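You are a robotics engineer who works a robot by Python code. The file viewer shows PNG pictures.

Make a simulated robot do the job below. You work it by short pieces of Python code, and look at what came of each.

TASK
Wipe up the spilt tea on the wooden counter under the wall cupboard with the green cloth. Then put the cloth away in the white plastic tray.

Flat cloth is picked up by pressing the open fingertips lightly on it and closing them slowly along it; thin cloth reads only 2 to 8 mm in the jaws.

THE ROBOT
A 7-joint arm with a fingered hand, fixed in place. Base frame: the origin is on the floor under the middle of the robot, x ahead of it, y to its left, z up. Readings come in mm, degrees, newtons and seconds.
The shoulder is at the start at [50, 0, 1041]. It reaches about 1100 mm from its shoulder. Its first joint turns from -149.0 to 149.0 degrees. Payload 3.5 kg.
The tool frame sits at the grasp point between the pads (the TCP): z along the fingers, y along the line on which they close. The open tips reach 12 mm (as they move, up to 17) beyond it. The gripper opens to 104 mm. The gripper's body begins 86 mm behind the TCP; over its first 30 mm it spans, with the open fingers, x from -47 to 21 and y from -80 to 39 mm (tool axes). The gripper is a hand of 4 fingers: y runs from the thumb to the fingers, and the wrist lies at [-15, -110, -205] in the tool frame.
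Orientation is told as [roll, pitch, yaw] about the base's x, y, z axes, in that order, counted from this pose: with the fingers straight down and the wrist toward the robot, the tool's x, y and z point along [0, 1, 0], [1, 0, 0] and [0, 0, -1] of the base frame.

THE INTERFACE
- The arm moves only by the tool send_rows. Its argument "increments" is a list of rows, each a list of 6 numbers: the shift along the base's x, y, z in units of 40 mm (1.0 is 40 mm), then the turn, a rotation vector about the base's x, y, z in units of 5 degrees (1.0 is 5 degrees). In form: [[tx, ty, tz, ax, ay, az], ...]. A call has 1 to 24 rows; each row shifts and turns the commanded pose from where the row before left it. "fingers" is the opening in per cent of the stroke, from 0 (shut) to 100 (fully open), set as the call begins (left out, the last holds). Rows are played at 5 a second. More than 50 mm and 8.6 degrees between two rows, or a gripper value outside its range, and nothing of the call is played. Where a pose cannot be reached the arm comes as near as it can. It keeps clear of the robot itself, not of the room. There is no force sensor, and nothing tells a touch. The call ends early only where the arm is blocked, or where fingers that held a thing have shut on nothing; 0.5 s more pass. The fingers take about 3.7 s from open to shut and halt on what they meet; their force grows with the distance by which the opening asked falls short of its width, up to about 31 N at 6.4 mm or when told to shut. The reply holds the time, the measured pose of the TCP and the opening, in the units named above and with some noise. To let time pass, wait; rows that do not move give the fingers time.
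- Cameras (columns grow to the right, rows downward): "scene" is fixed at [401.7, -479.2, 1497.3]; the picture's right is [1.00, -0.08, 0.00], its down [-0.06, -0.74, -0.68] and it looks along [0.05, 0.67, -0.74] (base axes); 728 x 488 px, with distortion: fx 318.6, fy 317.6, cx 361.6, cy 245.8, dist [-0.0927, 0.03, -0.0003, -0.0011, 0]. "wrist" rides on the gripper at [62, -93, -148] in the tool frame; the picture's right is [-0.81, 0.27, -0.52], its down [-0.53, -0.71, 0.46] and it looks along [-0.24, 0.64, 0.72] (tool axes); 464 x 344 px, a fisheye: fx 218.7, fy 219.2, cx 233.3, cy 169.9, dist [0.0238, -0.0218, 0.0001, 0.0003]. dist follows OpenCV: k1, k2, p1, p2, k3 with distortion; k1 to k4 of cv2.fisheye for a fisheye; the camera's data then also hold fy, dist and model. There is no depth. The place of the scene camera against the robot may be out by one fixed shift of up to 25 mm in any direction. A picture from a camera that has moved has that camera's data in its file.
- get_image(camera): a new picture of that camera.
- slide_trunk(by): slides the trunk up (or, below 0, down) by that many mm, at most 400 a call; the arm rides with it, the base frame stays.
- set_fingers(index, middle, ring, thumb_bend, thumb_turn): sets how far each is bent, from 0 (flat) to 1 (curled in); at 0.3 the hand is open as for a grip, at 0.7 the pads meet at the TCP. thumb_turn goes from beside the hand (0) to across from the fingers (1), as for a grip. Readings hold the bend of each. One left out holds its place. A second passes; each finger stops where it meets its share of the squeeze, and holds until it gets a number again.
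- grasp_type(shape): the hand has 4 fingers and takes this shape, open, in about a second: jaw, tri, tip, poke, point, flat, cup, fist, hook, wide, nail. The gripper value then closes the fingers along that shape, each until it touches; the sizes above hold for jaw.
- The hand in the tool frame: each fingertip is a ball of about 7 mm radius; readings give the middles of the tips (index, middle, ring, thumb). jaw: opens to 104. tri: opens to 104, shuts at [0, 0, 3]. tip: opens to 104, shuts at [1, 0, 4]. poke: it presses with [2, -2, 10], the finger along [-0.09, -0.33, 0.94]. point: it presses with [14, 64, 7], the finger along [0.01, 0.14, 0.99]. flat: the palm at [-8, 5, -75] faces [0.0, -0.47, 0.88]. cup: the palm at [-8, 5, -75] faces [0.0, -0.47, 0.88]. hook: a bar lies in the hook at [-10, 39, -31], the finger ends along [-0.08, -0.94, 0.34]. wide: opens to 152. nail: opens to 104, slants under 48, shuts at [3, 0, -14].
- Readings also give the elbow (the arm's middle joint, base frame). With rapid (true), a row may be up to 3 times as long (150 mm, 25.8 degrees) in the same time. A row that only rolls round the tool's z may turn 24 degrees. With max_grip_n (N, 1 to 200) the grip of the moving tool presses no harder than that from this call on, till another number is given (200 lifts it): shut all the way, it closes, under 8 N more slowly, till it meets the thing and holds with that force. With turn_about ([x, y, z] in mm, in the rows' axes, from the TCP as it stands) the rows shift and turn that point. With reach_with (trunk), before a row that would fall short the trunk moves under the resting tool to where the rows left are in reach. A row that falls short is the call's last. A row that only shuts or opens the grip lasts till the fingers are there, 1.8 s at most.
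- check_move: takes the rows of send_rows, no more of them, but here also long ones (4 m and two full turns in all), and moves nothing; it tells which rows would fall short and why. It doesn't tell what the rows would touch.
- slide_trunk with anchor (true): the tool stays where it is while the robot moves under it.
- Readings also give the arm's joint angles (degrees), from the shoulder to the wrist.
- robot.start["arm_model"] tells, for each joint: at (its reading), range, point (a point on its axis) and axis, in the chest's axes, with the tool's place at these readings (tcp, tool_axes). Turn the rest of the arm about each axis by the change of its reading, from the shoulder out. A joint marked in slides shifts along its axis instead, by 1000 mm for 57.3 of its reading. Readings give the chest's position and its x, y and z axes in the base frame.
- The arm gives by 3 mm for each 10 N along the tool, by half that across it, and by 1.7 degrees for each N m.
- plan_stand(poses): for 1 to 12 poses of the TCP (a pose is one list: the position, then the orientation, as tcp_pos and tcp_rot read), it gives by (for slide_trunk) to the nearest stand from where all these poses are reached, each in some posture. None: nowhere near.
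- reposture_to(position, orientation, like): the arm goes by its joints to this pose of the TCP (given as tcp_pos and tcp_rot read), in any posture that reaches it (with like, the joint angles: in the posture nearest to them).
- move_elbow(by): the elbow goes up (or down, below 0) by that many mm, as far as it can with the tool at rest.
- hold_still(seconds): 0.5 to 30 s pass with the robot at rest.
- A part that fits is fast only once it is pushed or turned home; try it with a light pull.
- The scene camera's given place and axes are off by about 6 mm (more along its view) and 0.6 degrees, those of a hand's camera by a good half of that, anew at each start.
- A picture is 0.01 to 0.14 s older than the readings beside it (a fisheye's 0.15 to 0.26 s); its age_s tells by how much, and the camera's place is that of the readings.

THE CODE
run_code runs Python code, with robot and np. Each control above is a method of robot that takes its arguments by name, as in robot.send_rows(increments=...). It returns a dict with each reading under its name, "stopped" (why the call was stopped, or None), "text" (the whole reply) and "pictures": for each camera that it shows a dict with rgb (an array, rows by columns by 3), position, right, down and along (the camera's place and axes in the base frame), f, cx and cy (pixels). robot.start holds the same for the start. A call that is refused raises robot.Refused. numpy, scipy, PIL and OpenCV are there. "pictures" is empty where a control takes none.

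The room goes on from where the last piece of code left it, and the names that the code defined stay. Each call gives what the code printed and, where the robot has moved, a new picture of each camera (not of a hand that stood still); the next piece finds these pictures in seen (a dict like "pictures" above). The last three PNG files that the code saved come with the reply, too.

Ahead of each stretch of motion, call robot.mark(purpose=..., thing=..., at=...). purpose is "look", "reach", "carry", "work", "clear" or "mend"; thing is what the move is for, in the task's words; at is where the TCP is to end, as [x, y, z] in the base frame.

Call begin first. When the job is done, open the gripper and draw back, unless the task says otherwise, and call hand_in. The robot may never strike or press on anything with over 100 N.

Request:
begin()

```text
The code runs in /workdir/runs/start0.
clock: 0.0
tcp_pos: [505.5, -253.8, 1198.1]
tcp_rot: [0.1, 0.0, 0.0]
opening: 103.4
shape: jaw
bend: [0.3, 0.3, 0.3, 0.3, 0.97]
fingertips: [[5.8, 58.0, 3.2], [-10.7, 58.8, 3.7], [-28.3, 59.0, 0.1], [-0.5, -58.9, 1.8]]
joint angles: [37.9, 129.6, 5.0, 4.6, 21.9, -98.2, -28.5]
elbow: [333.8, -221.5, 1337.1]
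trunk travel left (down, up): [-526.0, 184.0]
chest position: [-0.3, 0.4, 1041.4]
chest axes: [[1.0, -0.0002, 0.0006], [0.0002, 1.0, 0.0], [-0.0006, 0.0, 1.0]]
at 0 s; pictures: scene, wrist
```

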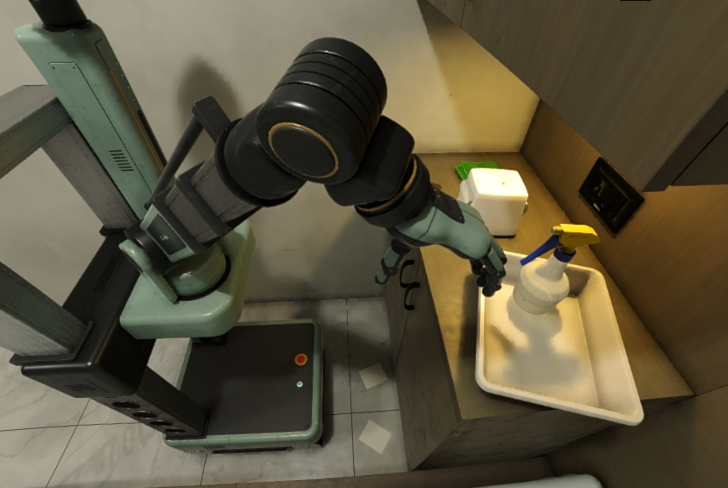

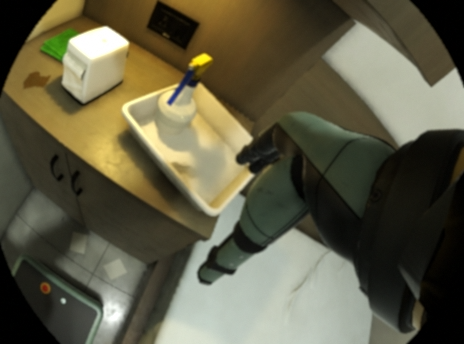

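```python
import cv2, json
from PIL import Image
S=robot.start
print({k:v for k,v in S.items() if k not in('pictures','text')})
for c,p in S['pictures'].items():
    print(c,{k:v for k,v in p.items() if k!='rgb'})
def save(rgb,name,box=None,s=3):
    im=Image.fromarray(rgb)
    if box: im=im.crop(box)
    im=im.resize((int(im.width*s),int(im.height*s)),Image.BICUBIC); im.save(name)
P0=S['pictures']
save(P0['scene']['rgb'],'a.png',(380,100,728,460),3.5)
save(P0['wrist']['rgb'],'b.png',(0,0,280,240),4.5)
```

```text
{'stopped': None, 'clock': 0.0, 'tcp_pos': [505.5, -253.8, 1198.1], 'tcp_rot': [0.1, 0.0, 0.0], 'opening': 103.4, 'shape': 'jaw', 'bend': [0.3, 0.3, 0.3, 0.3, 0.97], 'fingertips': [[5.8, 58.0, 3.2], [-10.7, 58.8, 3.7], [-28.3, 59.0, 0.1], [-0.5, -58.9, 1.8]], 'joint angles': [37.9, 129.6, 5.0, 4.6, 21.9, -98.2, -28.5], 'elbow': [333.8, -221.5, 1337.1], 'trunk travel left (down, up)': [-526.0, 184.0], 'chest position': [-0.3, 0.4, 1041.4], 'chest axes': [[1.0, -0.0002, 0.0006], [0.0002, 1.0, 0.0], [-0.0006, 0.0, 1.0]], 'arm_model': {'at': [37.85, 129.63, 4.98, 4.64, 21.89, -98.24, -28.51], 'range': [[-147.0, 147.0], [38.0, 138.0], [0.0, 14.0], [0.0, 14.0], [-164.0, 164.0], [-115.0, 115.0], [-172.0, 172.0]], 'point': [[50.5, 0.0, -129.4], [50.6, 0.0, 0.6], [273.9, -173.5, 234.6], [335.4, -221.2, 299.0], [335.4, -221.2, 299.0], [396.3, -268.5, 362.7], [435.4, -268.5, 310.8]], 'axis': [[-0.0006, 0.0, -1.0], [-0.6137, -0.7896, 0.0004], [0.6085, -0.4726, 0.6375], [0.6085, -0.4726, 0.6375], [0.6085, -0.4726, 0.6375], [-0.3818, -0.8786, -0.287], [0.6013, -0.0003, -0.799]], 'slides': [False, False, True, True, False, False, False], 'tcp': [506.6, -253.6, 157.4], 'tool_axes': [[0.0004, 1.0, -0.0001], [1.0, -0.0004, -0.0006], [-0.0006, -0.0001, -1.0]]}}
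scene {'position': array([ 401.7, -479.2, 1497.3]), 'right': array([ 0.9967, -0.081 ,  0.    ]), 'down': array([-0.0597, -0.7351, -0.6753]), 'along': array([ 0.0547,  0.6731, -0.7376]), 'f': 318.6, 'cx': 361.6, 'cy': 245.8, 'fy': 317.6, 'dist': array([-0.0927,  0.03  , -0.0003, -0.0011,  0.    ]), 'model': 'radial', 'age_s': 0.098}
wrist {'position': array([ 411.4, -190.9, 1345.1]), 'right': array([ 0.2733, -0.8105,  0.5182]), 'down': array([-0.7124, -0.5325, -0.4572]), 'along': array([ 0.6464, -0.2442, -0.7228]), 'f': 218.7, 'cx': 233.3, 'cy': 169.9, 'fy': 219.2, 'dist': array([ 0.0238, -0.0218,  0.0001,  0.0003]), 'model': 'fisheye', 'age_s': 0.196}
at 0 s; pictures: a.png, b.png
```

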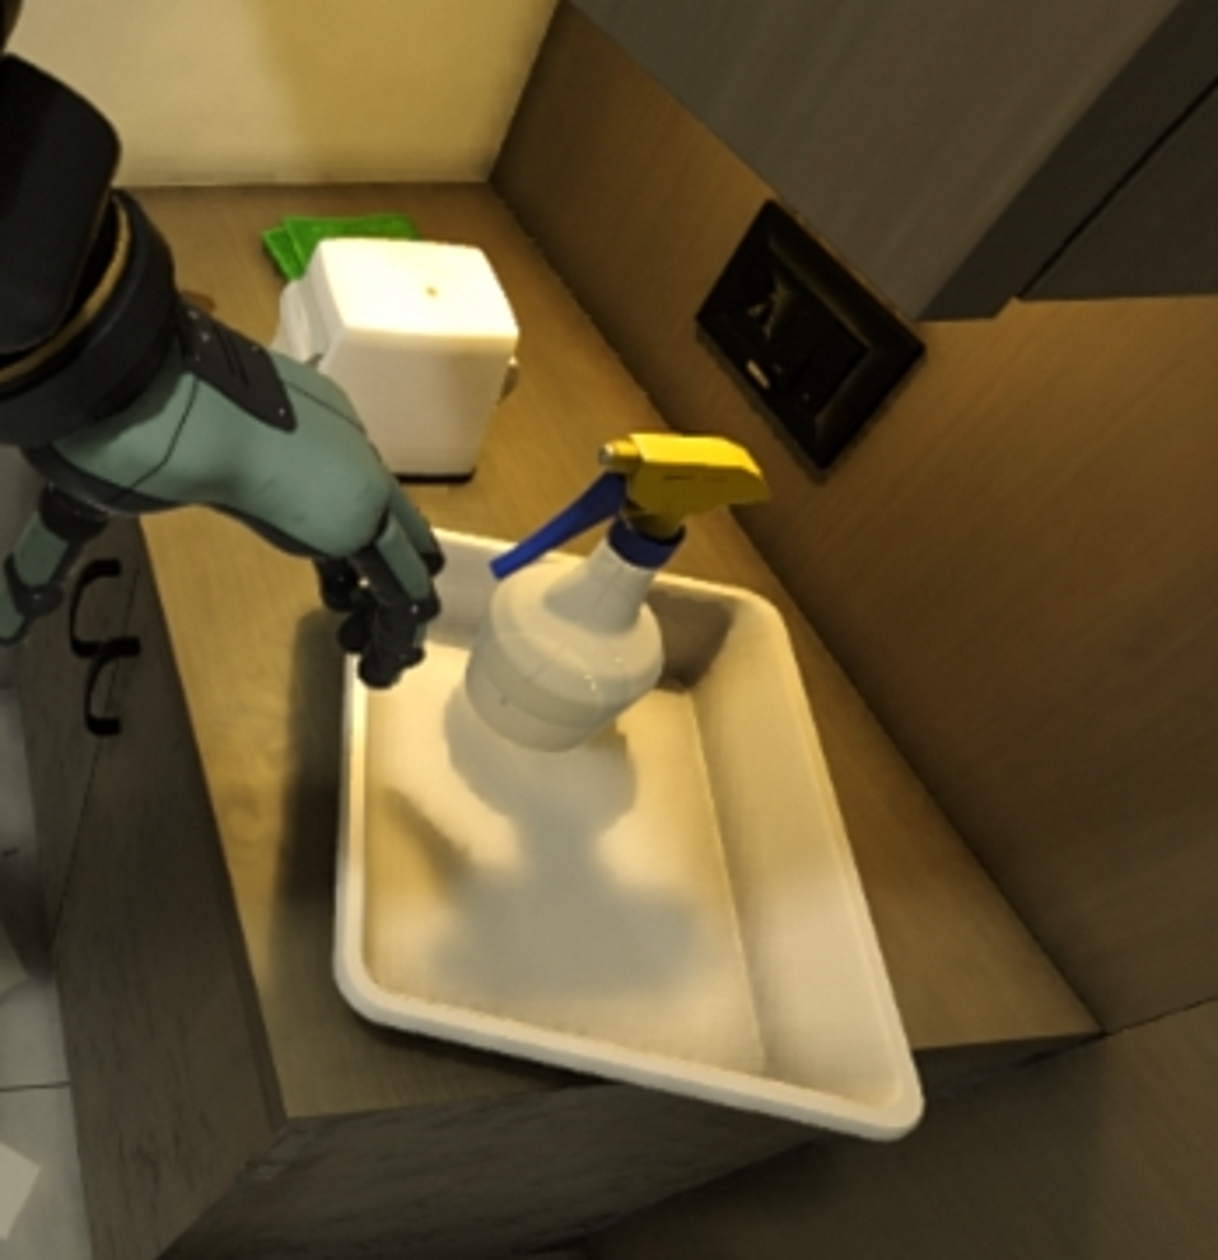

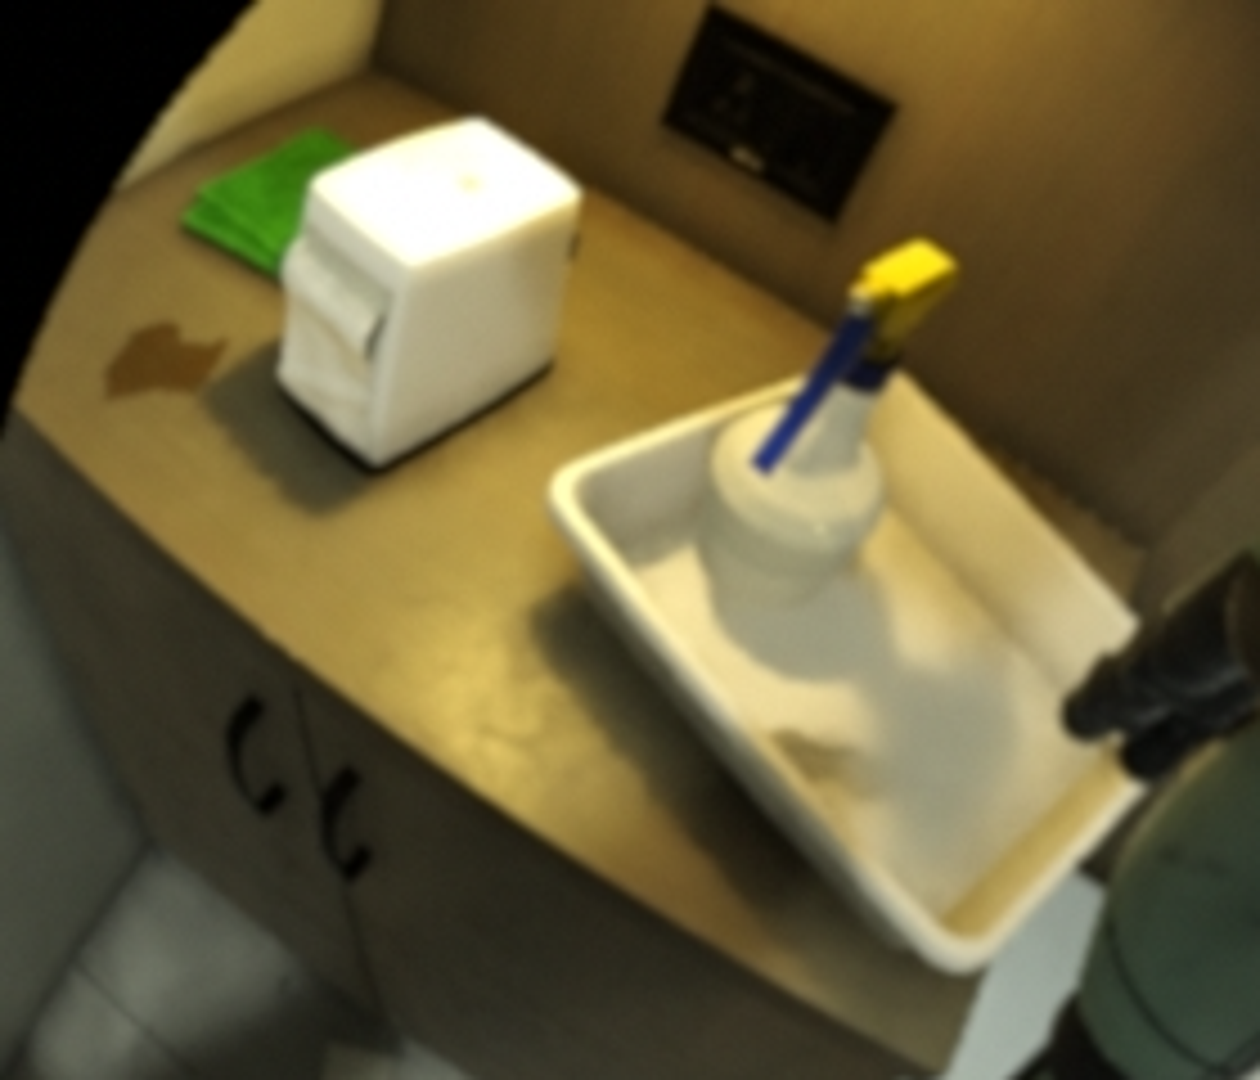

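```python
def K(p): return np.array([[p['f'],0,p['cx']],[0,p['fy'],p['cy']],[0,0,1.]])
def Rm(p): return np.array([p['right'],p['down'],p['along']]).T
def ray(p,uv):
    a=np.array(uv,float).reshape(-1,1,2)
    if p['model']=='fisheye': n=cv2.fisheye.undistortPoints(a,K(p),np.array(p['dist'],float))
    else: n=cv2.undistortPoints(a,K(p),np.array(p['dist'],float))
    n=n.reshape(-1,2); d=np.c_[n,np.ones(len(n))]@Rm(p).T
    d/=np.linalg.norm(d,axis=1)[:,None]
    return d if np.ndim(uv)>1 else d[0]
def proj(p,X):
    X=np.array(X,float); c=((X.reshape(-1,3)-p['position'])@Rm(p))
    if p['model']=='fisheye':
        r=np.hypot(c[:,0],c[:,1]); th=np.arctan2(r,c[:,2]); k=p['dist']
        td=th*(1+k[0]*th**2+k[1]*th**4+k[2]*th**6+k[3]*th**8)
        u=np.c_[p['cx']+p['f']*td*c[:,0]/r,p['cy']+p['fy']*td*c[:,1]/r]
    else: u=cv2.projectPoints(c.reshape(-1,1,3),np.zeros(3),np.zeros(3),K(p),np.array(p['dist'],float))[0].reshape(-1,2)
    return u if X.ndim>1 else u[0]
def onz(p,uv,z):
    d=ray(p,uv); o=np.array(p['position'])
    return o+d*((z-o[2])/d[...,2])[...,None]
def tri(*obs):
    A=np.zeros((3,3));b=np.zeros(3);L=[]
    for p,uv in obs:
        d=ray(p,uv);M=np.eye(3)-np.outer(d,d);A+=M;b+=M@p['position'];L.append((M,p['position']))
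    X=np.linalg.solve(A,b)
    return X.round(1),[round(float(np.linalg.norm(M@(X-o))),1) for M,o in L]
np.set_printoptions(suppress=True,precision=1)
A=lambda x,y:(380+x/3.5-.5,100+y/3.5-.5); B=lambda x,y:(x/4.5-.5,y/4.5-.5)
pts={'backfar':((490,182),(372,70)),'frontnear':((287,1117),(945,1075)),'backnear':((1103,1032),(1145,548)),'dot':((432,291),(470,181)),'dispbot':((472,480),(552,368)),'cloth1':((262,235),(183,218)),'cloth2':((410,215),(322,128)),'nozzle':((607,455),(860,300)),'trig':((497,572),(762,468)),'s1':((772,198),(712,3)),'s2':((697,320),(662,125)),'s3':((820,472),(835,222)),'s4':((926,348),(898,105)),'tray_fn':((350,1005),(962,965)),'teatip':((215,302),(226,342))}
for k,(a,b) in pts.items(): print(k,tri((P0['scene'],A(*a)),(P0['wrist'],B(*b))))
from scipy.spatial.transform import Rotation as Rot
R0=np.array([[0,1,0],[1,0,0],[0,0,-1.]]).T
def toolR(rpy): return Rot.from_euler('xyz',rpy,degrees=True).as_matrix()@R0
tips=np.array(S['fingertips'])@toolR(S['tcp_rot']).T+S['tcp_pos']
print(tips,proj(P0['scene'],tips),proj(P0['wrist'],tips))
```

```text
backfar (array([1065.3,  496.7,  893.4]), [0.9, 0.9])
frontnear (array([ 595.4, -351.4,  887.5]), [5.3, 5.3])
backnear (array([1066.8, -355.1,  886.4]), [9.8, 9.8])
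dot (array([ 798.7,  121.7, 1041.4]), [2.7, 2.7])
dispbot (array([864.1,  75.7, 892.3]), [2.5, 2.5])
cloth1 (array([782.7, 393.9, 907. ]), [2.2, 2.2])
cloth2 (array([937.3, 412.8, 910.5]), [1.0, 1.0])
nozzle (array([ 774.6, -114.7, 1114.8]), [3.3, 3.3])
trig (array([ 750.8, -114.5, 1023.4]), [3.7, 3.7])
s1 (array([1063.3,  158.2, 1087.1]), [2.3, 2.3])
s2 (array([1059. ,  155.7,  979. ]), [3.5, 3.5])
s3 (array([1058.5,  -10.2,  979.4]), [7.1, 7.1])
s4 (array([1068.5,   -6.4, 1083.4]), [4.4, 4.4])
tray_fn (array([ 620.8, -317.7,  952.2]), [6.2, 6.2])
teatip (array([ 649.9,  145.4, 1014.4]), [3.2, 3.2])
[[ 563.5 -248.  1194.9]
 [ 564.3 -264.5 1194.4]
 [ 564.5 -282.1 1198. ]
 [ 446.6 -254.3 1196.3]] [[477.2 265.7]
 [482.1 276.5]
 [488.  286.8]
 [384.1 275.5]] [[243.2 160.7]
 [255.8 169.1]
 [270.9 176.4]
 [211.  276.2]]
at 0 s; pictures: none, as the robot has not moved
```

```python
def topview(p,z,name,xr=(520,1100),yr=(-420,540),s=1.2,grid=50):
    xs=np.arange(xr[1],xr[0],-1/s); ys=np.arange(yr[1],yr[0],-1/s)
    X,Y=np.meshgrid(xs,ys,indexing='ij')
    uv=proj(p,np.c_[X.ravel(),Y.ravel(),np.full(X.size,z)]).astype(np.float32).reshape(*X.shape,2)
    im=cv2.remap(p['rgb'],uv[...,0],uv[...,1],cv2.INTER_CUBIC)
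    raw=im.copy()
    if grid:
        ov=im.copy()
        for x in range(int(np.ceil(xr[0]/grid)*grid),xr[1],grid):
            r=int((xr[1]-x)*s); cv2.line(ov,(0,r),(im.shape[1],r),(0,255,255),1)
        for y in range(int(np.ceil(yr[0]/grid)*grid),yr[1],grid):
            c=int((yr[1]-y)*s); cv2.line(ov,(c,0),(c,im.shape[0]),(0,255,255),1)
        im=cv2.addWeighted(im,.78,ov,.22,0)
        for x in range(int(np.ceil(xr[0]/grid)*grid),xr[1],grid): cv2.putText(im,str(x),(0,int((xr[1]-x)*s)),0,.4,(0,255,255))
        for y in range(int(np.ceil(yr[0]/grid)*grid),yr[1],grid): cv2.putText(im,str(y),(int((yr[1]-y)*s),12),0,.4,(0,255,255))
    if name: Image.fromarray(im).save(name)
    return raw
topview(P0['scene'],892,'a.png');topview(P0['wrist'],892,'b.png')
sc=P0['scene']
for uv in [(643,191),(670,185),(728,184),(541,97),(418,0),(430,0),(728,115),(664,190)]:
    d=ray(sc,uv); print(uv,d.round(3).tolist(),[ (sc['position']+d*(x-sc['position'][0])/d[0]).round() for x in (700,750,800,1066)], (sc['position']+d*(497-sc['position'][1])/d[1]).round())
im=np.clip((sc['rgb']/255.)**.55*255,0,255).astype(np.uint8)
save(im,'c.png',None,2)
```

```text
(643, 191) [0.725, 0.528, -0.443] [array([ 700., -262., 1315.]), array([ 750., -226., 1285.]), array([ 800., -189., 1254.]), array([1066.,    4., 1092.])] [1743.  497.  679.]
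(670, 185) [0.757, 0.507, -0.411] [array([ 700., -279., 1335.]), array([ 750., -246., 1308.]), array([ 800., -212., 1281.]), array([1066.,  -34., 1137.])] [1859.  497.  707.]
(728, 184) [0.812, 0.451, -0.37] [array([ 700., -313., 1361.]), array([ 750., -286., 1338.]), array([ 800., -258., 1316.]), array([1066., -110., 1194.])] [2158.  497.  696.]
(541, 97) [0.533, 0.782, -0.322] [array([ 700.,  -42., 1317.]), array([ 750.,   31., 1287.]), array([ 800.,  105., 1257.]), array([1066.,  495., 1096.])] [1068.  497. 1095.]
(418, 0) [0.222, 0.964, -0.144] [array([ 700.,  814., 1304.]), array([ 750., 1031., 1272.]), array([ 800., 1248., 1240.]), array([1066., 2401., 1067.])] [ 627.  497. 1352.]
(430, 0) [0.252, 0.957, -0.143] [array([ 700.,  655., 1328.]), array([ 750.,  846., 1300.]), array([ 800., 1036., 1271.]), array([1066., 2048., 1120.])] [ 658.  497. 1352.]
(728, 115) [0.797, 0.543, -0.265] [array([ 700., -276., 1398.]), array([ 750., -242., 1382.]), array([ 800., -208., 1365.]), array([1066.,  -27., 1277.])] [1835.  497. 1021.]
(664, 190) [0.751, 0.506, -0.424] [array([ 700., -278., 1329.]), array([ 750., -244., 1301.]), array([ 800., -211., 1272.]), array([1066.,  -31., 1122.])] [1850.  497.  679.]
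at 0 s; pictures: a.png, b.png, c.png
```

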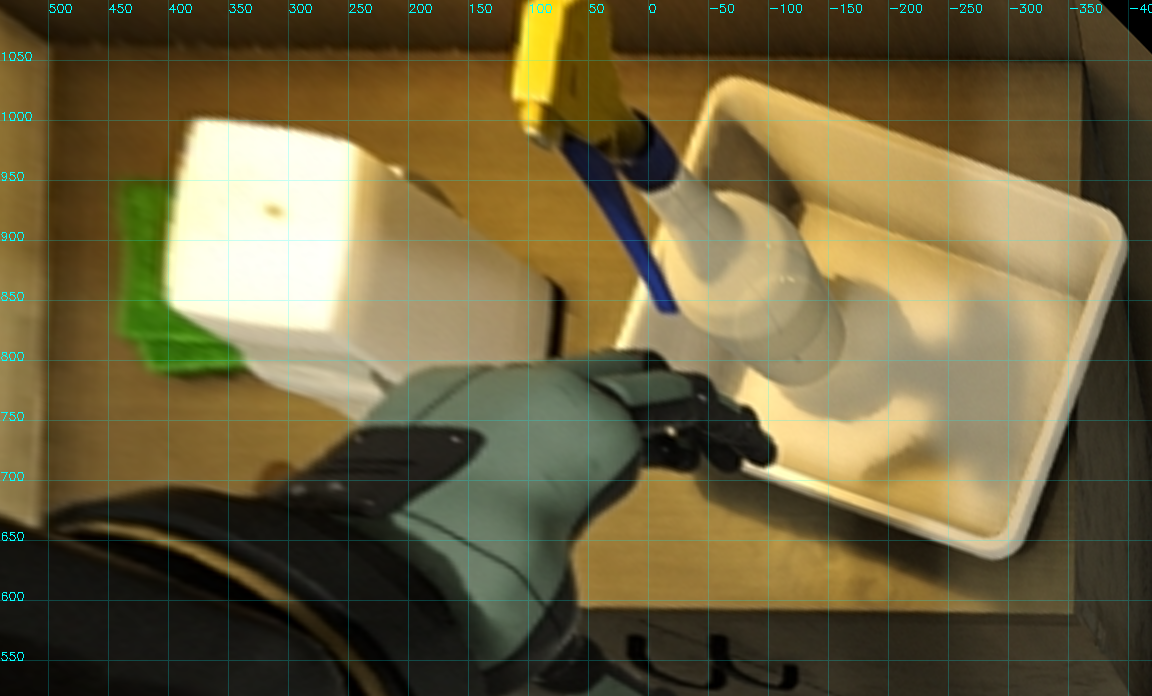

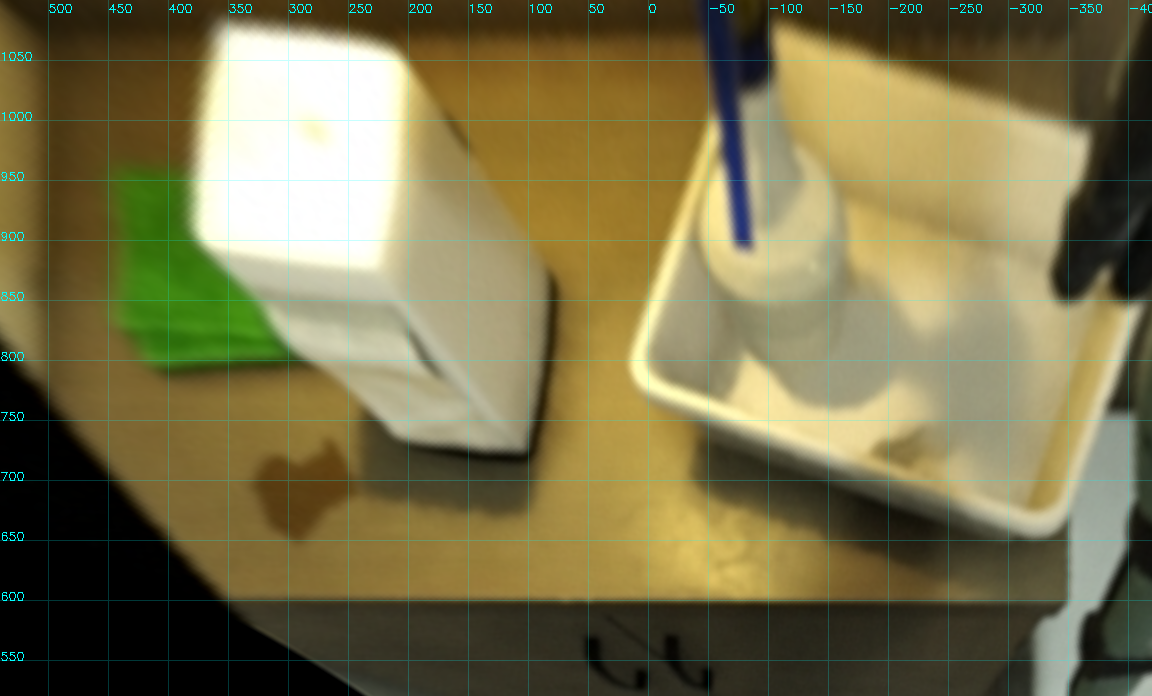

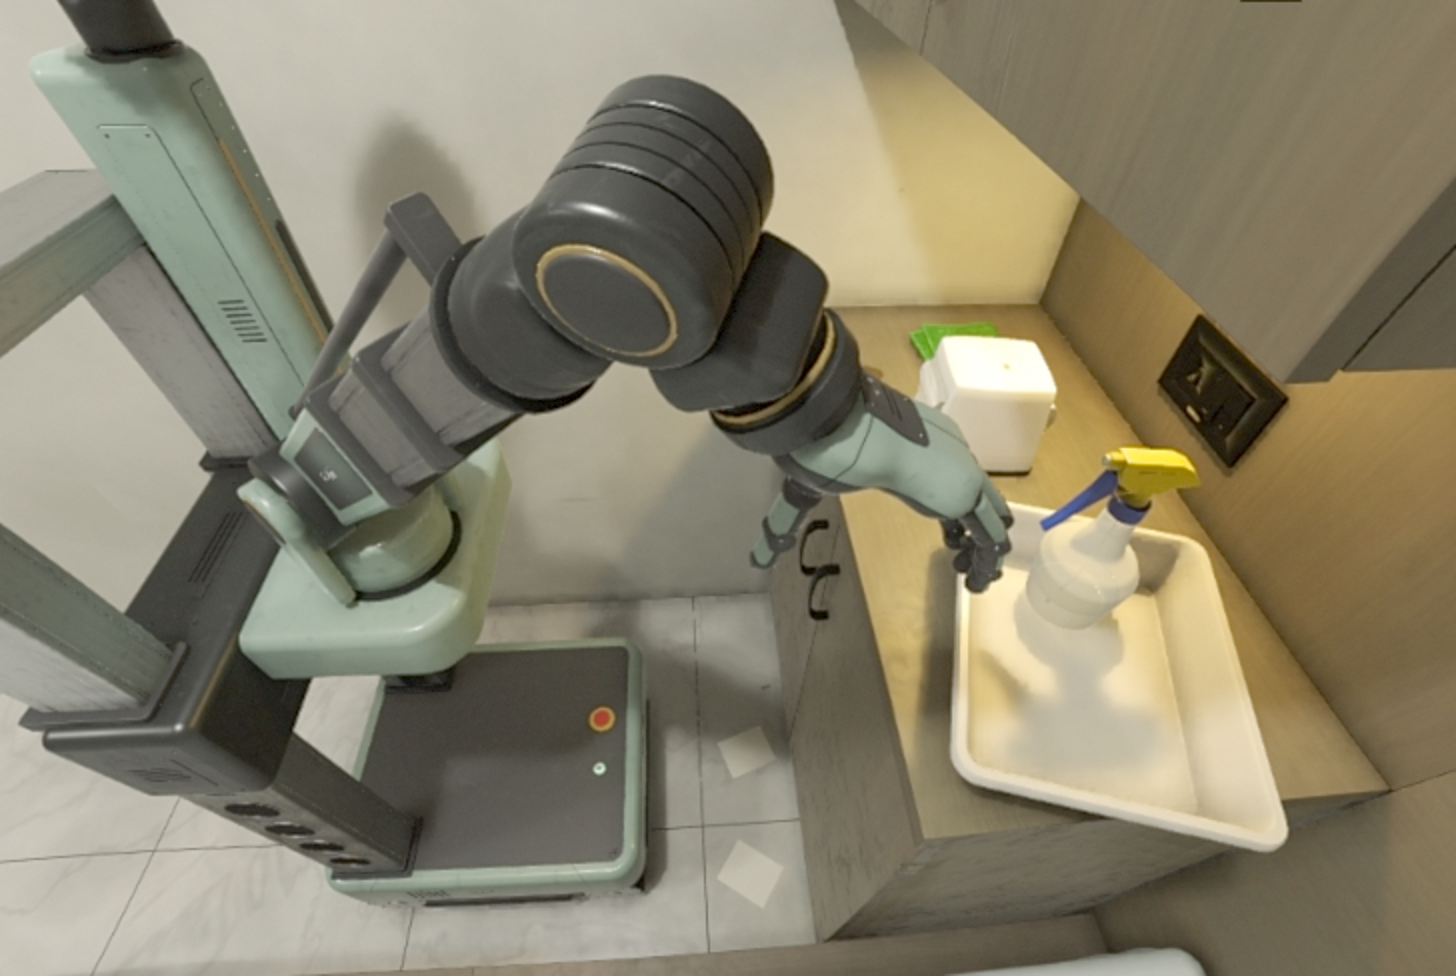

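```python
from scipy.interpolate import CubicSpline, PchipInterpolator
from scipy.spatial.transform import Slerp
cur={'p':np.array(S['tcp_pos'],float),'r':np.array([0,0,0.])}
def mkrows(wps,step=35,rstep=6,ease=True):
    # wps: list of (pos,rpy); smooth path from cur
    P=np.array([cur['p']]+[w[0] for w in wps],float); E=np.array([cur['r']]+[w[1] for w in wps],float)
    Rs=Rot.from_euler('xyz',E,degrees=True)
    seg=np.maximum(np.linalg.norm(np.diff(P,axis=0),axis=1)/step,np.degrees((Rs[1:]*Rs[:-1].inv()).magnitude())/rstep)+1e-6
    t=np.r_[0,np.cumsum(seg)]; f=PchipInterpolator(t,P); g=PchipInterpolator(t,E)
    tt=np.linspace(0,t[-1],600); pp=f(tt); rr=Rot.from_euler('xyz',g(tt),degrees=True)
    ds=np.maximum(np.linalg.norm(np.diff(pp,axis=0),axis=1)/step,np.degrees((rr[1:]*rr[:-1].inv()).magnitude())/rstep)+1e-9
    s=np.r_[0,np.cumsum(ds)]
    if ease and s[-1]>2:
        n=int(np.ceil(s[-1]+1)); w=np.ones(n); w[0]=w[-1]=.5
    else: n=int(np.ceil(s[-1]-1e-3)); w=np.ones(max(n,1))
    u=np.interp(np.r_[0,np.cumsum(w)]/w.sum()*s[-1],s,tt)
    p=f(u); r=Rot.from_euler('xyz',g(u),degrees=True)
    return np.c_[np.diff(p,axis=0)/40,np.degrees((r[1:]*r[:-1].inv()).as_rotvec())/5]
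def show(r):
    print({k:r.get(k) for k in ('stopped','clock','tcp_pos','tcp_rot','opening','bend','fingertips','joint angles','elbow','chest position')})
def go(wps,step=35,rstep=6,ease=True,**kw):
    global last
    rows=mkrows(wps,step,rstep,ease)
    for i in range(0,len(rows),24):
        last=robot.send_rows(increments=rows[i:i+24].tolist(),**kw)
        if last['stopped']:
            print('STOP',last['text']); cur['p']=np.array(last['tcp_pos']);cur['r']=np.array(last['tcp_rot']); return last
    cur['p']=np.array(wps[-1][0],float);cur['r']=np.array(wps[-1][1],float)
    show(last); return last
w=[([560,80,1115],[0,0,0]),([660,305,1050],[0,0,0])]
rows=mkrows(w,40);print(len(rows));print(robot.check_move(increments=rows.tolist())['text'])
print(robot.plan_stand(poses=[[865,350,900,0,0,0],[690,285,905,0,0,0],[760,-250,980,0,0,0],[560,0,1080,0,0,0]])['text'])
robot.mark(purpose='reach',thing='green cloth',at=[660,305,1050])
go(w,40)
```

```text
17
every row is in reach
fingertips at the last pose, as now bent (base frame): [[718.0, 311.0, 1047.0], [719.0, 294.0, 1046.0], [719.0, 277.0, 1050.0], [601.0, 305.0, 1048.0]]
by: 0.0
{'stopped': None, 'clock': 4.7, 'tcp_pos': [659.4, 303.9, 1049.5], 'tcp_rot': [0.0, -0.1, 0.0], 'opening': 103.4, 'bend': [0.3, 0.3, 0.3, 0.3, 0.97], 'fingertips': [[5.8, 58.0, 3.2], [-10.7, 58.8, 3.7], [-28.3, 59.0, 0.1], [-0.5, -58.9, 1.8]], 'joint angles': [-30.1, 110.4, 6.3, 6.0, -18.0, -77.9, 28.7], 'elbow': [468.4, 243.3, 1219.5], 'chest position': [0.2, -0.1, 1040.0]}
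at 5 s; pictures: scene, wrist
```

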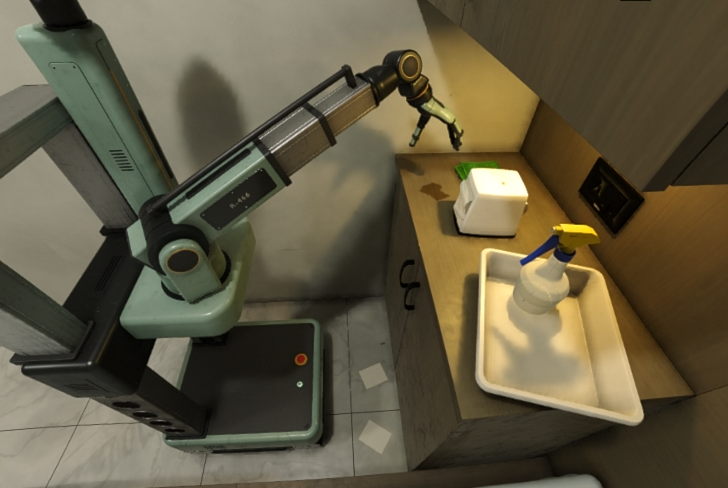

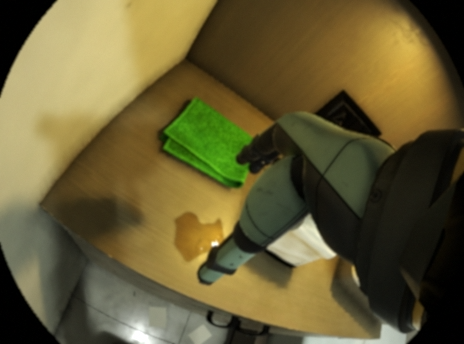

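```python
def avg(cam,n=6):
    ps=[robot.get_image(camera=cam)['pictures'][cam] for i in range(n)]
    p=dict(ps[-1]); p['rgb']=np.mean([q['rgb'].astype(float) for q in ps],0).round().astype(np.uint8)
    for k in('position','right','down','along'): p[k]=np.mean([q[k] for q in ps],0)
    return p
P1={'scene':avg('scene'),'wrist':avg('wrist')}
save(P1['wrist']['rgb'],'a.png',(20,40,340,344),4)
save(P1['scene']['rgb'],'b.png',(380,90,560,260),7)
topview(P1['wrist'],892,'c.png',(560,1100),(100,540),2);
```

```text
at 5 s; pictures: a.png, b.png, c.png
```

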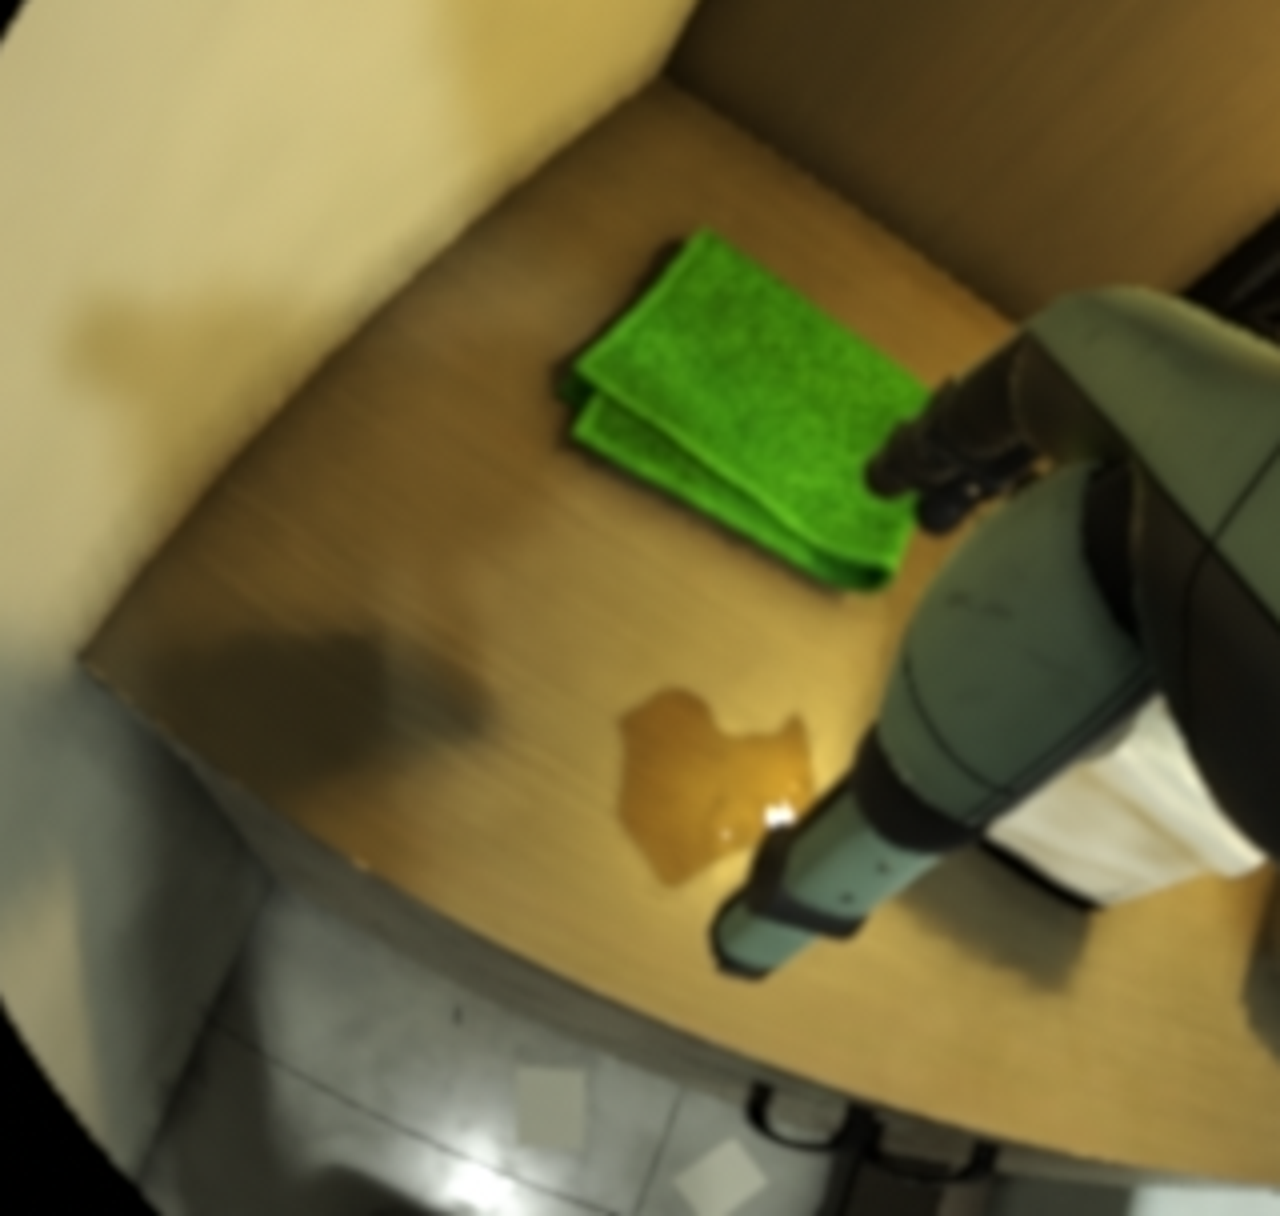

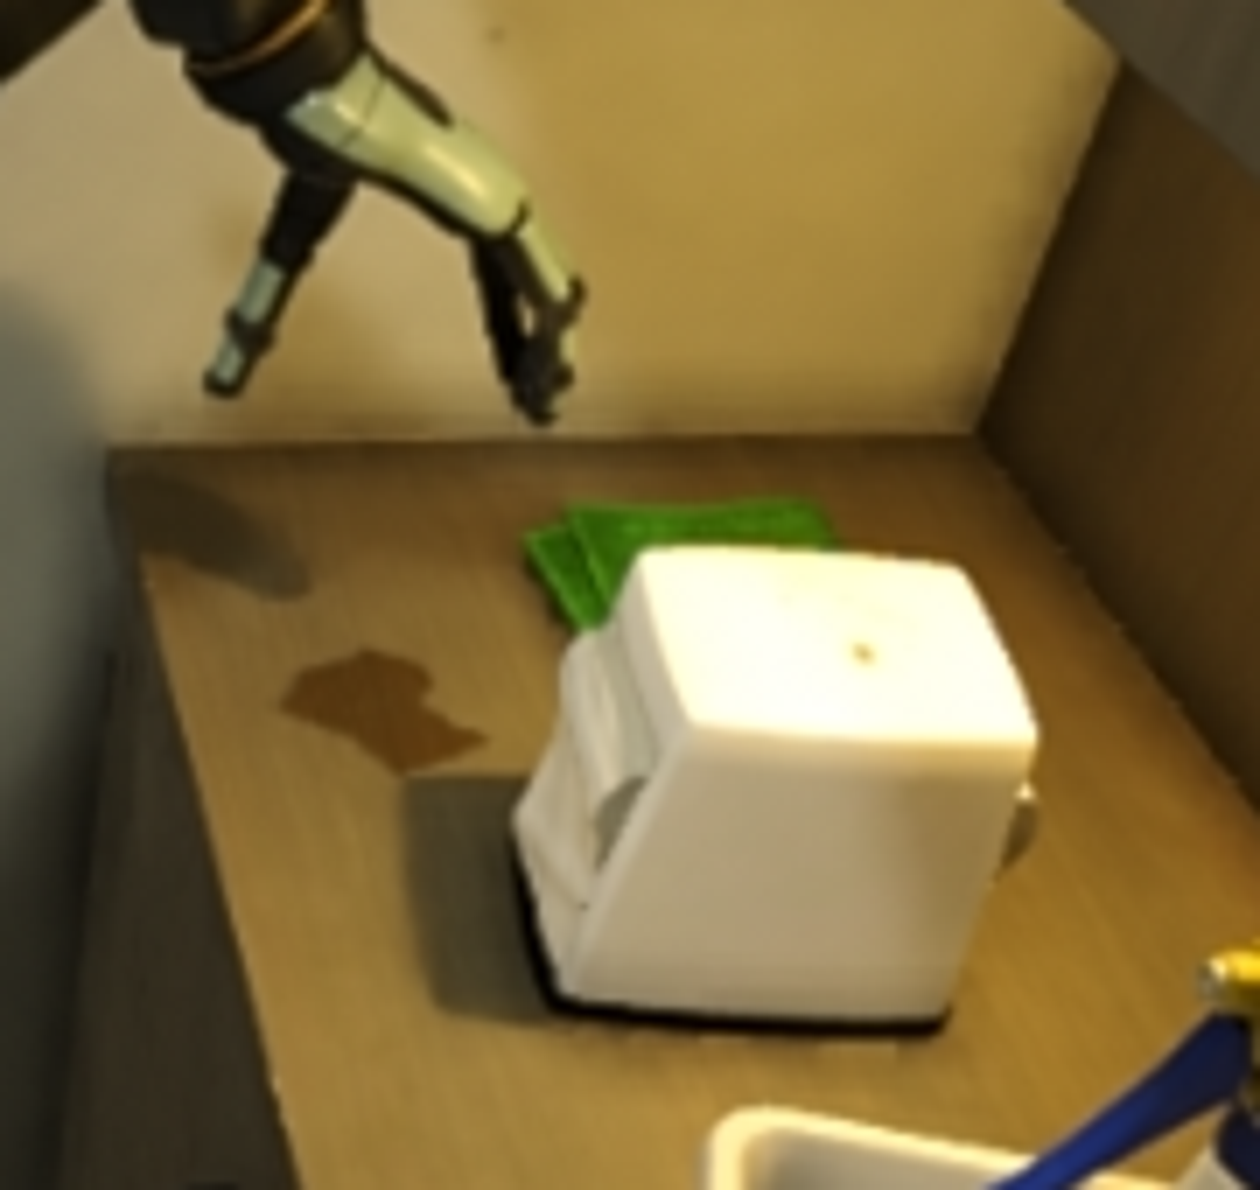

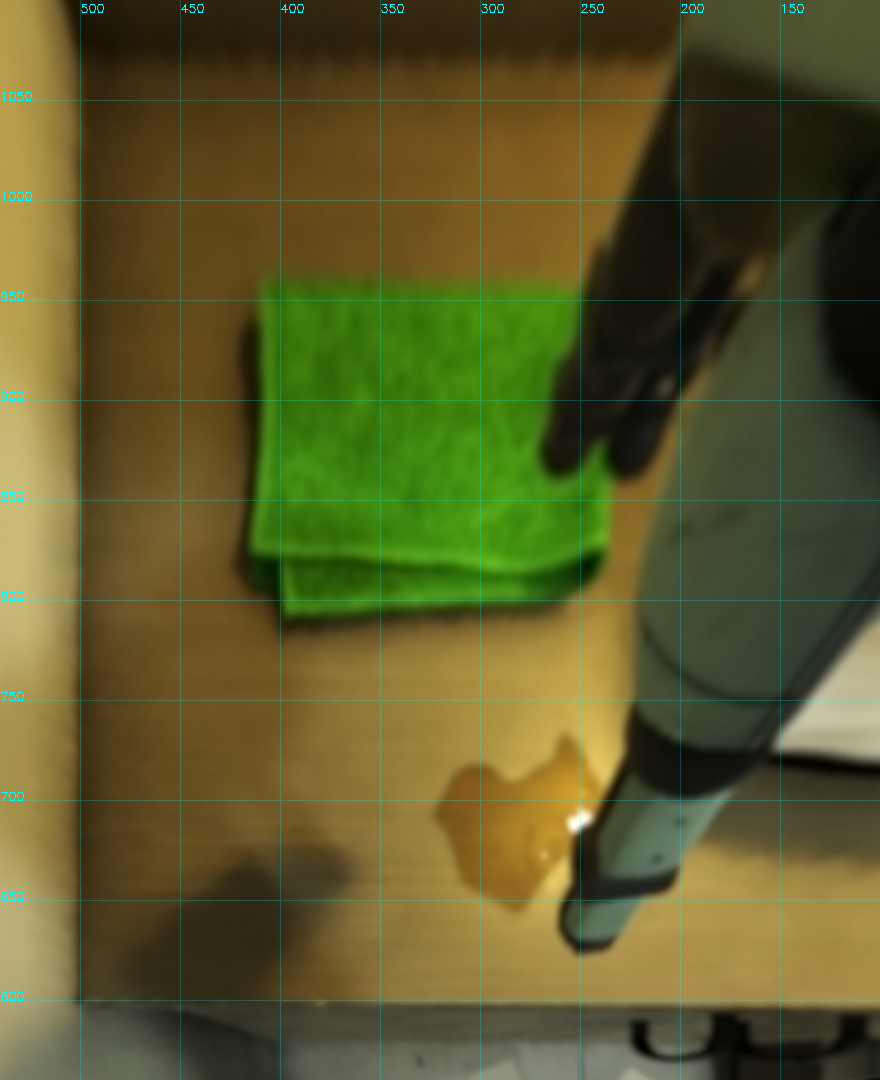

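```python
from scipy.optimize import least_squares
C=lambda x,y:(20+x/4-.5,40+y/4-.5); D=lambda x,y:(380+x/7-.5,90+y/7-.5)
views={'s':P1['scene'],'w0':P0['wrist'],'w1':P1['wrist']}
obs={'backfar':{'s':D(978,433),'w0':B(372,70),'w1':C(663,75)},
'frontfar':{'s':D(107,448),'w1':C(80,657)},
'frontnear':{'s':A(287,1117),'w0':B(945,1075)},'backnear':{'s':A(1103,1032),'w0':B(1145,548)},
'tea1':{'s':D(487,738),'w0':B(226,342),'w1':C(797,712)},
'tea2':{'s':D(280,706),'w0':B(106,396),'w1':C(673,887)},
'tea3':{'s':D(368,648),'w0':B(135,331),'w1':C(616,718)},
'cl1':{'s':D(524,540),'w0':B(183,218),'w1':C(572,435)},
'cl2':{'s':D(568,508),'w0':B(199,190),'w1':C(575,366)},
'cl3':{'s':D(812,499),'w0':B(322,128),'w1':C(705,230)},
'fl1':{'s':(372.7,375.8),'w1':C(552,1108)},'fl2':{'s':(375.3,436.5),'w0':(114,269),'w1':C(720,1182)},
'dot':{'s':A(432,291),'w0':B(470,181)},'dispfn':{'s':D(560,1010),'w0':B(378,470),'w1':C(1100,910)}}
for k in('s1','s2','s3','s4','nozzle','trig','dispbot'): obs[k]={'s':A(*pts[k][0]),'w0':B(*pts[k][1])}
onc=['backfar','frontfar','frontnear','backnear','tea1','tea2','tea3']
def tipsW(r): return np.array(r['fingertips'])@toolR(r['tcp_rot']).T+r['tcp_pos']
T1=tipsW(last);T0=tipsW(S)
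known=[('s',T1[3],D(224,380)),('s',T1[2],D(540,408)),('s',T0[3],(381,278.5)),('s',T0[2],A(380,668)),('w1',T1[3],C(745,945)),('w1',T1[0],C(888,475)),('w1',T1[1],C(940,510))]
for v,X,uv in known: print(v,proj(views[v],X),np.array(uv))
def corr(p,e):
    q=dict(p); R=Rm(p); q['position']=p['position']+R@e[:3]; R2=R@Rot.from_rotvec(np.radians(e[3:6])).as_matrix()
    q['right'],q['down'],q['along']=R2.T; return q
def BA():
    names=list(obs); X0=[tri(*[(views[v],uv) for v,uv in obs[k].items()])[0] for k in names]
    def res(x):
        es,ew,zc=x[:6],x[6:12],x[12]; X=x[13:].reshape(-1,3)
        V={k:corr(p,es if k[0]=='s' else ew) for k,p in views.items()}
        r=[es[:3]/14,es[3:]/.5,ew[:3]/3,ew[3:]/.3]
        for k,P in zip(names,X):
            for v,uv in obs[k].items(): r.append((proj(V[v],P)-uv)/.6)
            if k in onc: r.append([(P[2]-zc)/.7])
            if k[:2]=='fl': r.append([P[2]/2])
        for v,P,uv in known: r.append((proj(V[v],P)-uv)/1.2)
        return np.concatenate(r)
    s=least_squares(res,np.r_[np.zeros(12),892,np.ravel(X0)],loss='soft_l1')
    cov=np.linalg.inv(s.jac.T@s.jac)
    print(s.x[:13].round(2).tolist(),'sd z',np.sqrt(cov[12,12]),'rms',np.sqrt(np.mean(s.fun**2)))
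    for k,P in zip(names,s.x[13:].reshape(-1,3)): print(k,P)
    return s.x[:6],s.x[6:12],s.x[12]
es,ew,zc=BA()
```

```text
s [410.4 143.4] [411.5 143.8]
s [454.7 146.8] [456.6 147.8]
s [384.1 275.5] [381.  278.5]
s [488.  286.8] [488.1 290.4]
w1 [210.9 279.2] [205.8 275.8]
w1 [243.3 162.8] [241.5 158.2]
w1 [256.  171.1] [254.5 167. ]
[4.22, -2.55, 9.05, -0.09, -0.1, -0.63, 3.34, 3.84, 0.37, 0.0, -0.33, -0.12, 900.14] sd z 1.8752632236717846 rms 0.5772598157655071
backfar [1052.9  492.2  900.1]
frontfar [595.9 493.7 900.1]
frontnear [ 592.2 -348.3  900.2]
backnear [1045.9 -350.7  900.1]
tea1 [726.2 258.4 899.9]
tea2 [639.8 279.3 900.6]
tea3 [687.  322.2 900. ]
cl1 [777.4 392.6 907.7]
cl2 [802.6 408.2 914.3]
cl3 [920.5 401.7 919. ]
fl1 [507.2  60.4  -0.1]
fl2 [ 491.6 -197.2   -0.3]
dot [ 790.5  116.3 1046.5]
dispfn [707.3  87.6 906.2]
s1 [1045.3  150.9 1094.3]
s2 [1042.4  149.2  987.8]
s3 [1040.1  -14.8  988.5]
s4 [1049.3  -10.8 1091.3]
nozzle [ 765.  -117.8 1121.3]
trig [ 742.2 -117.4 1031.9]
dispbot [854.5  71.3 901.2]
at 5 s; pictures: none, as the robot has not moved
```

```python
w1=corr(P1['wrist'],ew)
print(onz(w1,[C(575,366),C(705,230),C(925,388),C(893,565)],916), onz(w1,[C(572,435),C(850,590)],906))
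robot.mark(purpose='reach',thing='green cloth',at=[858,331,915])
go([([810,326,1005],[0,0,0]),([858,331,955],[0,0,0])],30,fingers=88)
P2={'scene':avg('scene'),'wrist':avg('wrist')};R2=last
save(P2['wrist']['rgb'],'a.png',(20,40,340,344),4)
save(P2['scene']['rgb'],'b.png',(380,90,560,260),7)
topview(corr(P2['wrist'],ew),915,'c.png',(600,1060),(150,520),2.2);
```

```text
[[801.1 407.9 916. ]
 [923.3 402.  916. ]
 [919.8 261.4 916. ]
 [805.5 246.6 916. ]] [[778.2 392.7 906. ]
 [788.7 257.9 906. ]]
{'stopped': None, 'clock': 7.0, 'tcp_pos': [857.7, 331.7, 954.0], 'tcp_rot': [0.0, 0.0, 0.0], 'opening': 90.5, 'bend': [0.35, 0.35, 0.34, 0.36, 0.98], 'fingertips': [[5.6, 52.0, 4.2], [-11.5, 53.3, 3.7], [-28.2, 54.5, 0.3], [0.1, -54.0, 2.5]], 'joint angles': [-24.4, 98.8, 10.9, 10.6, -15.9, -65.2, 26.7], 'elbow': [658.0, 273.6, 1146.3], 'chest position': [0.5, 0.0, 1040.0]}
at 7 s; pictures: scene, wrist, a.png, b.png, c.png
```

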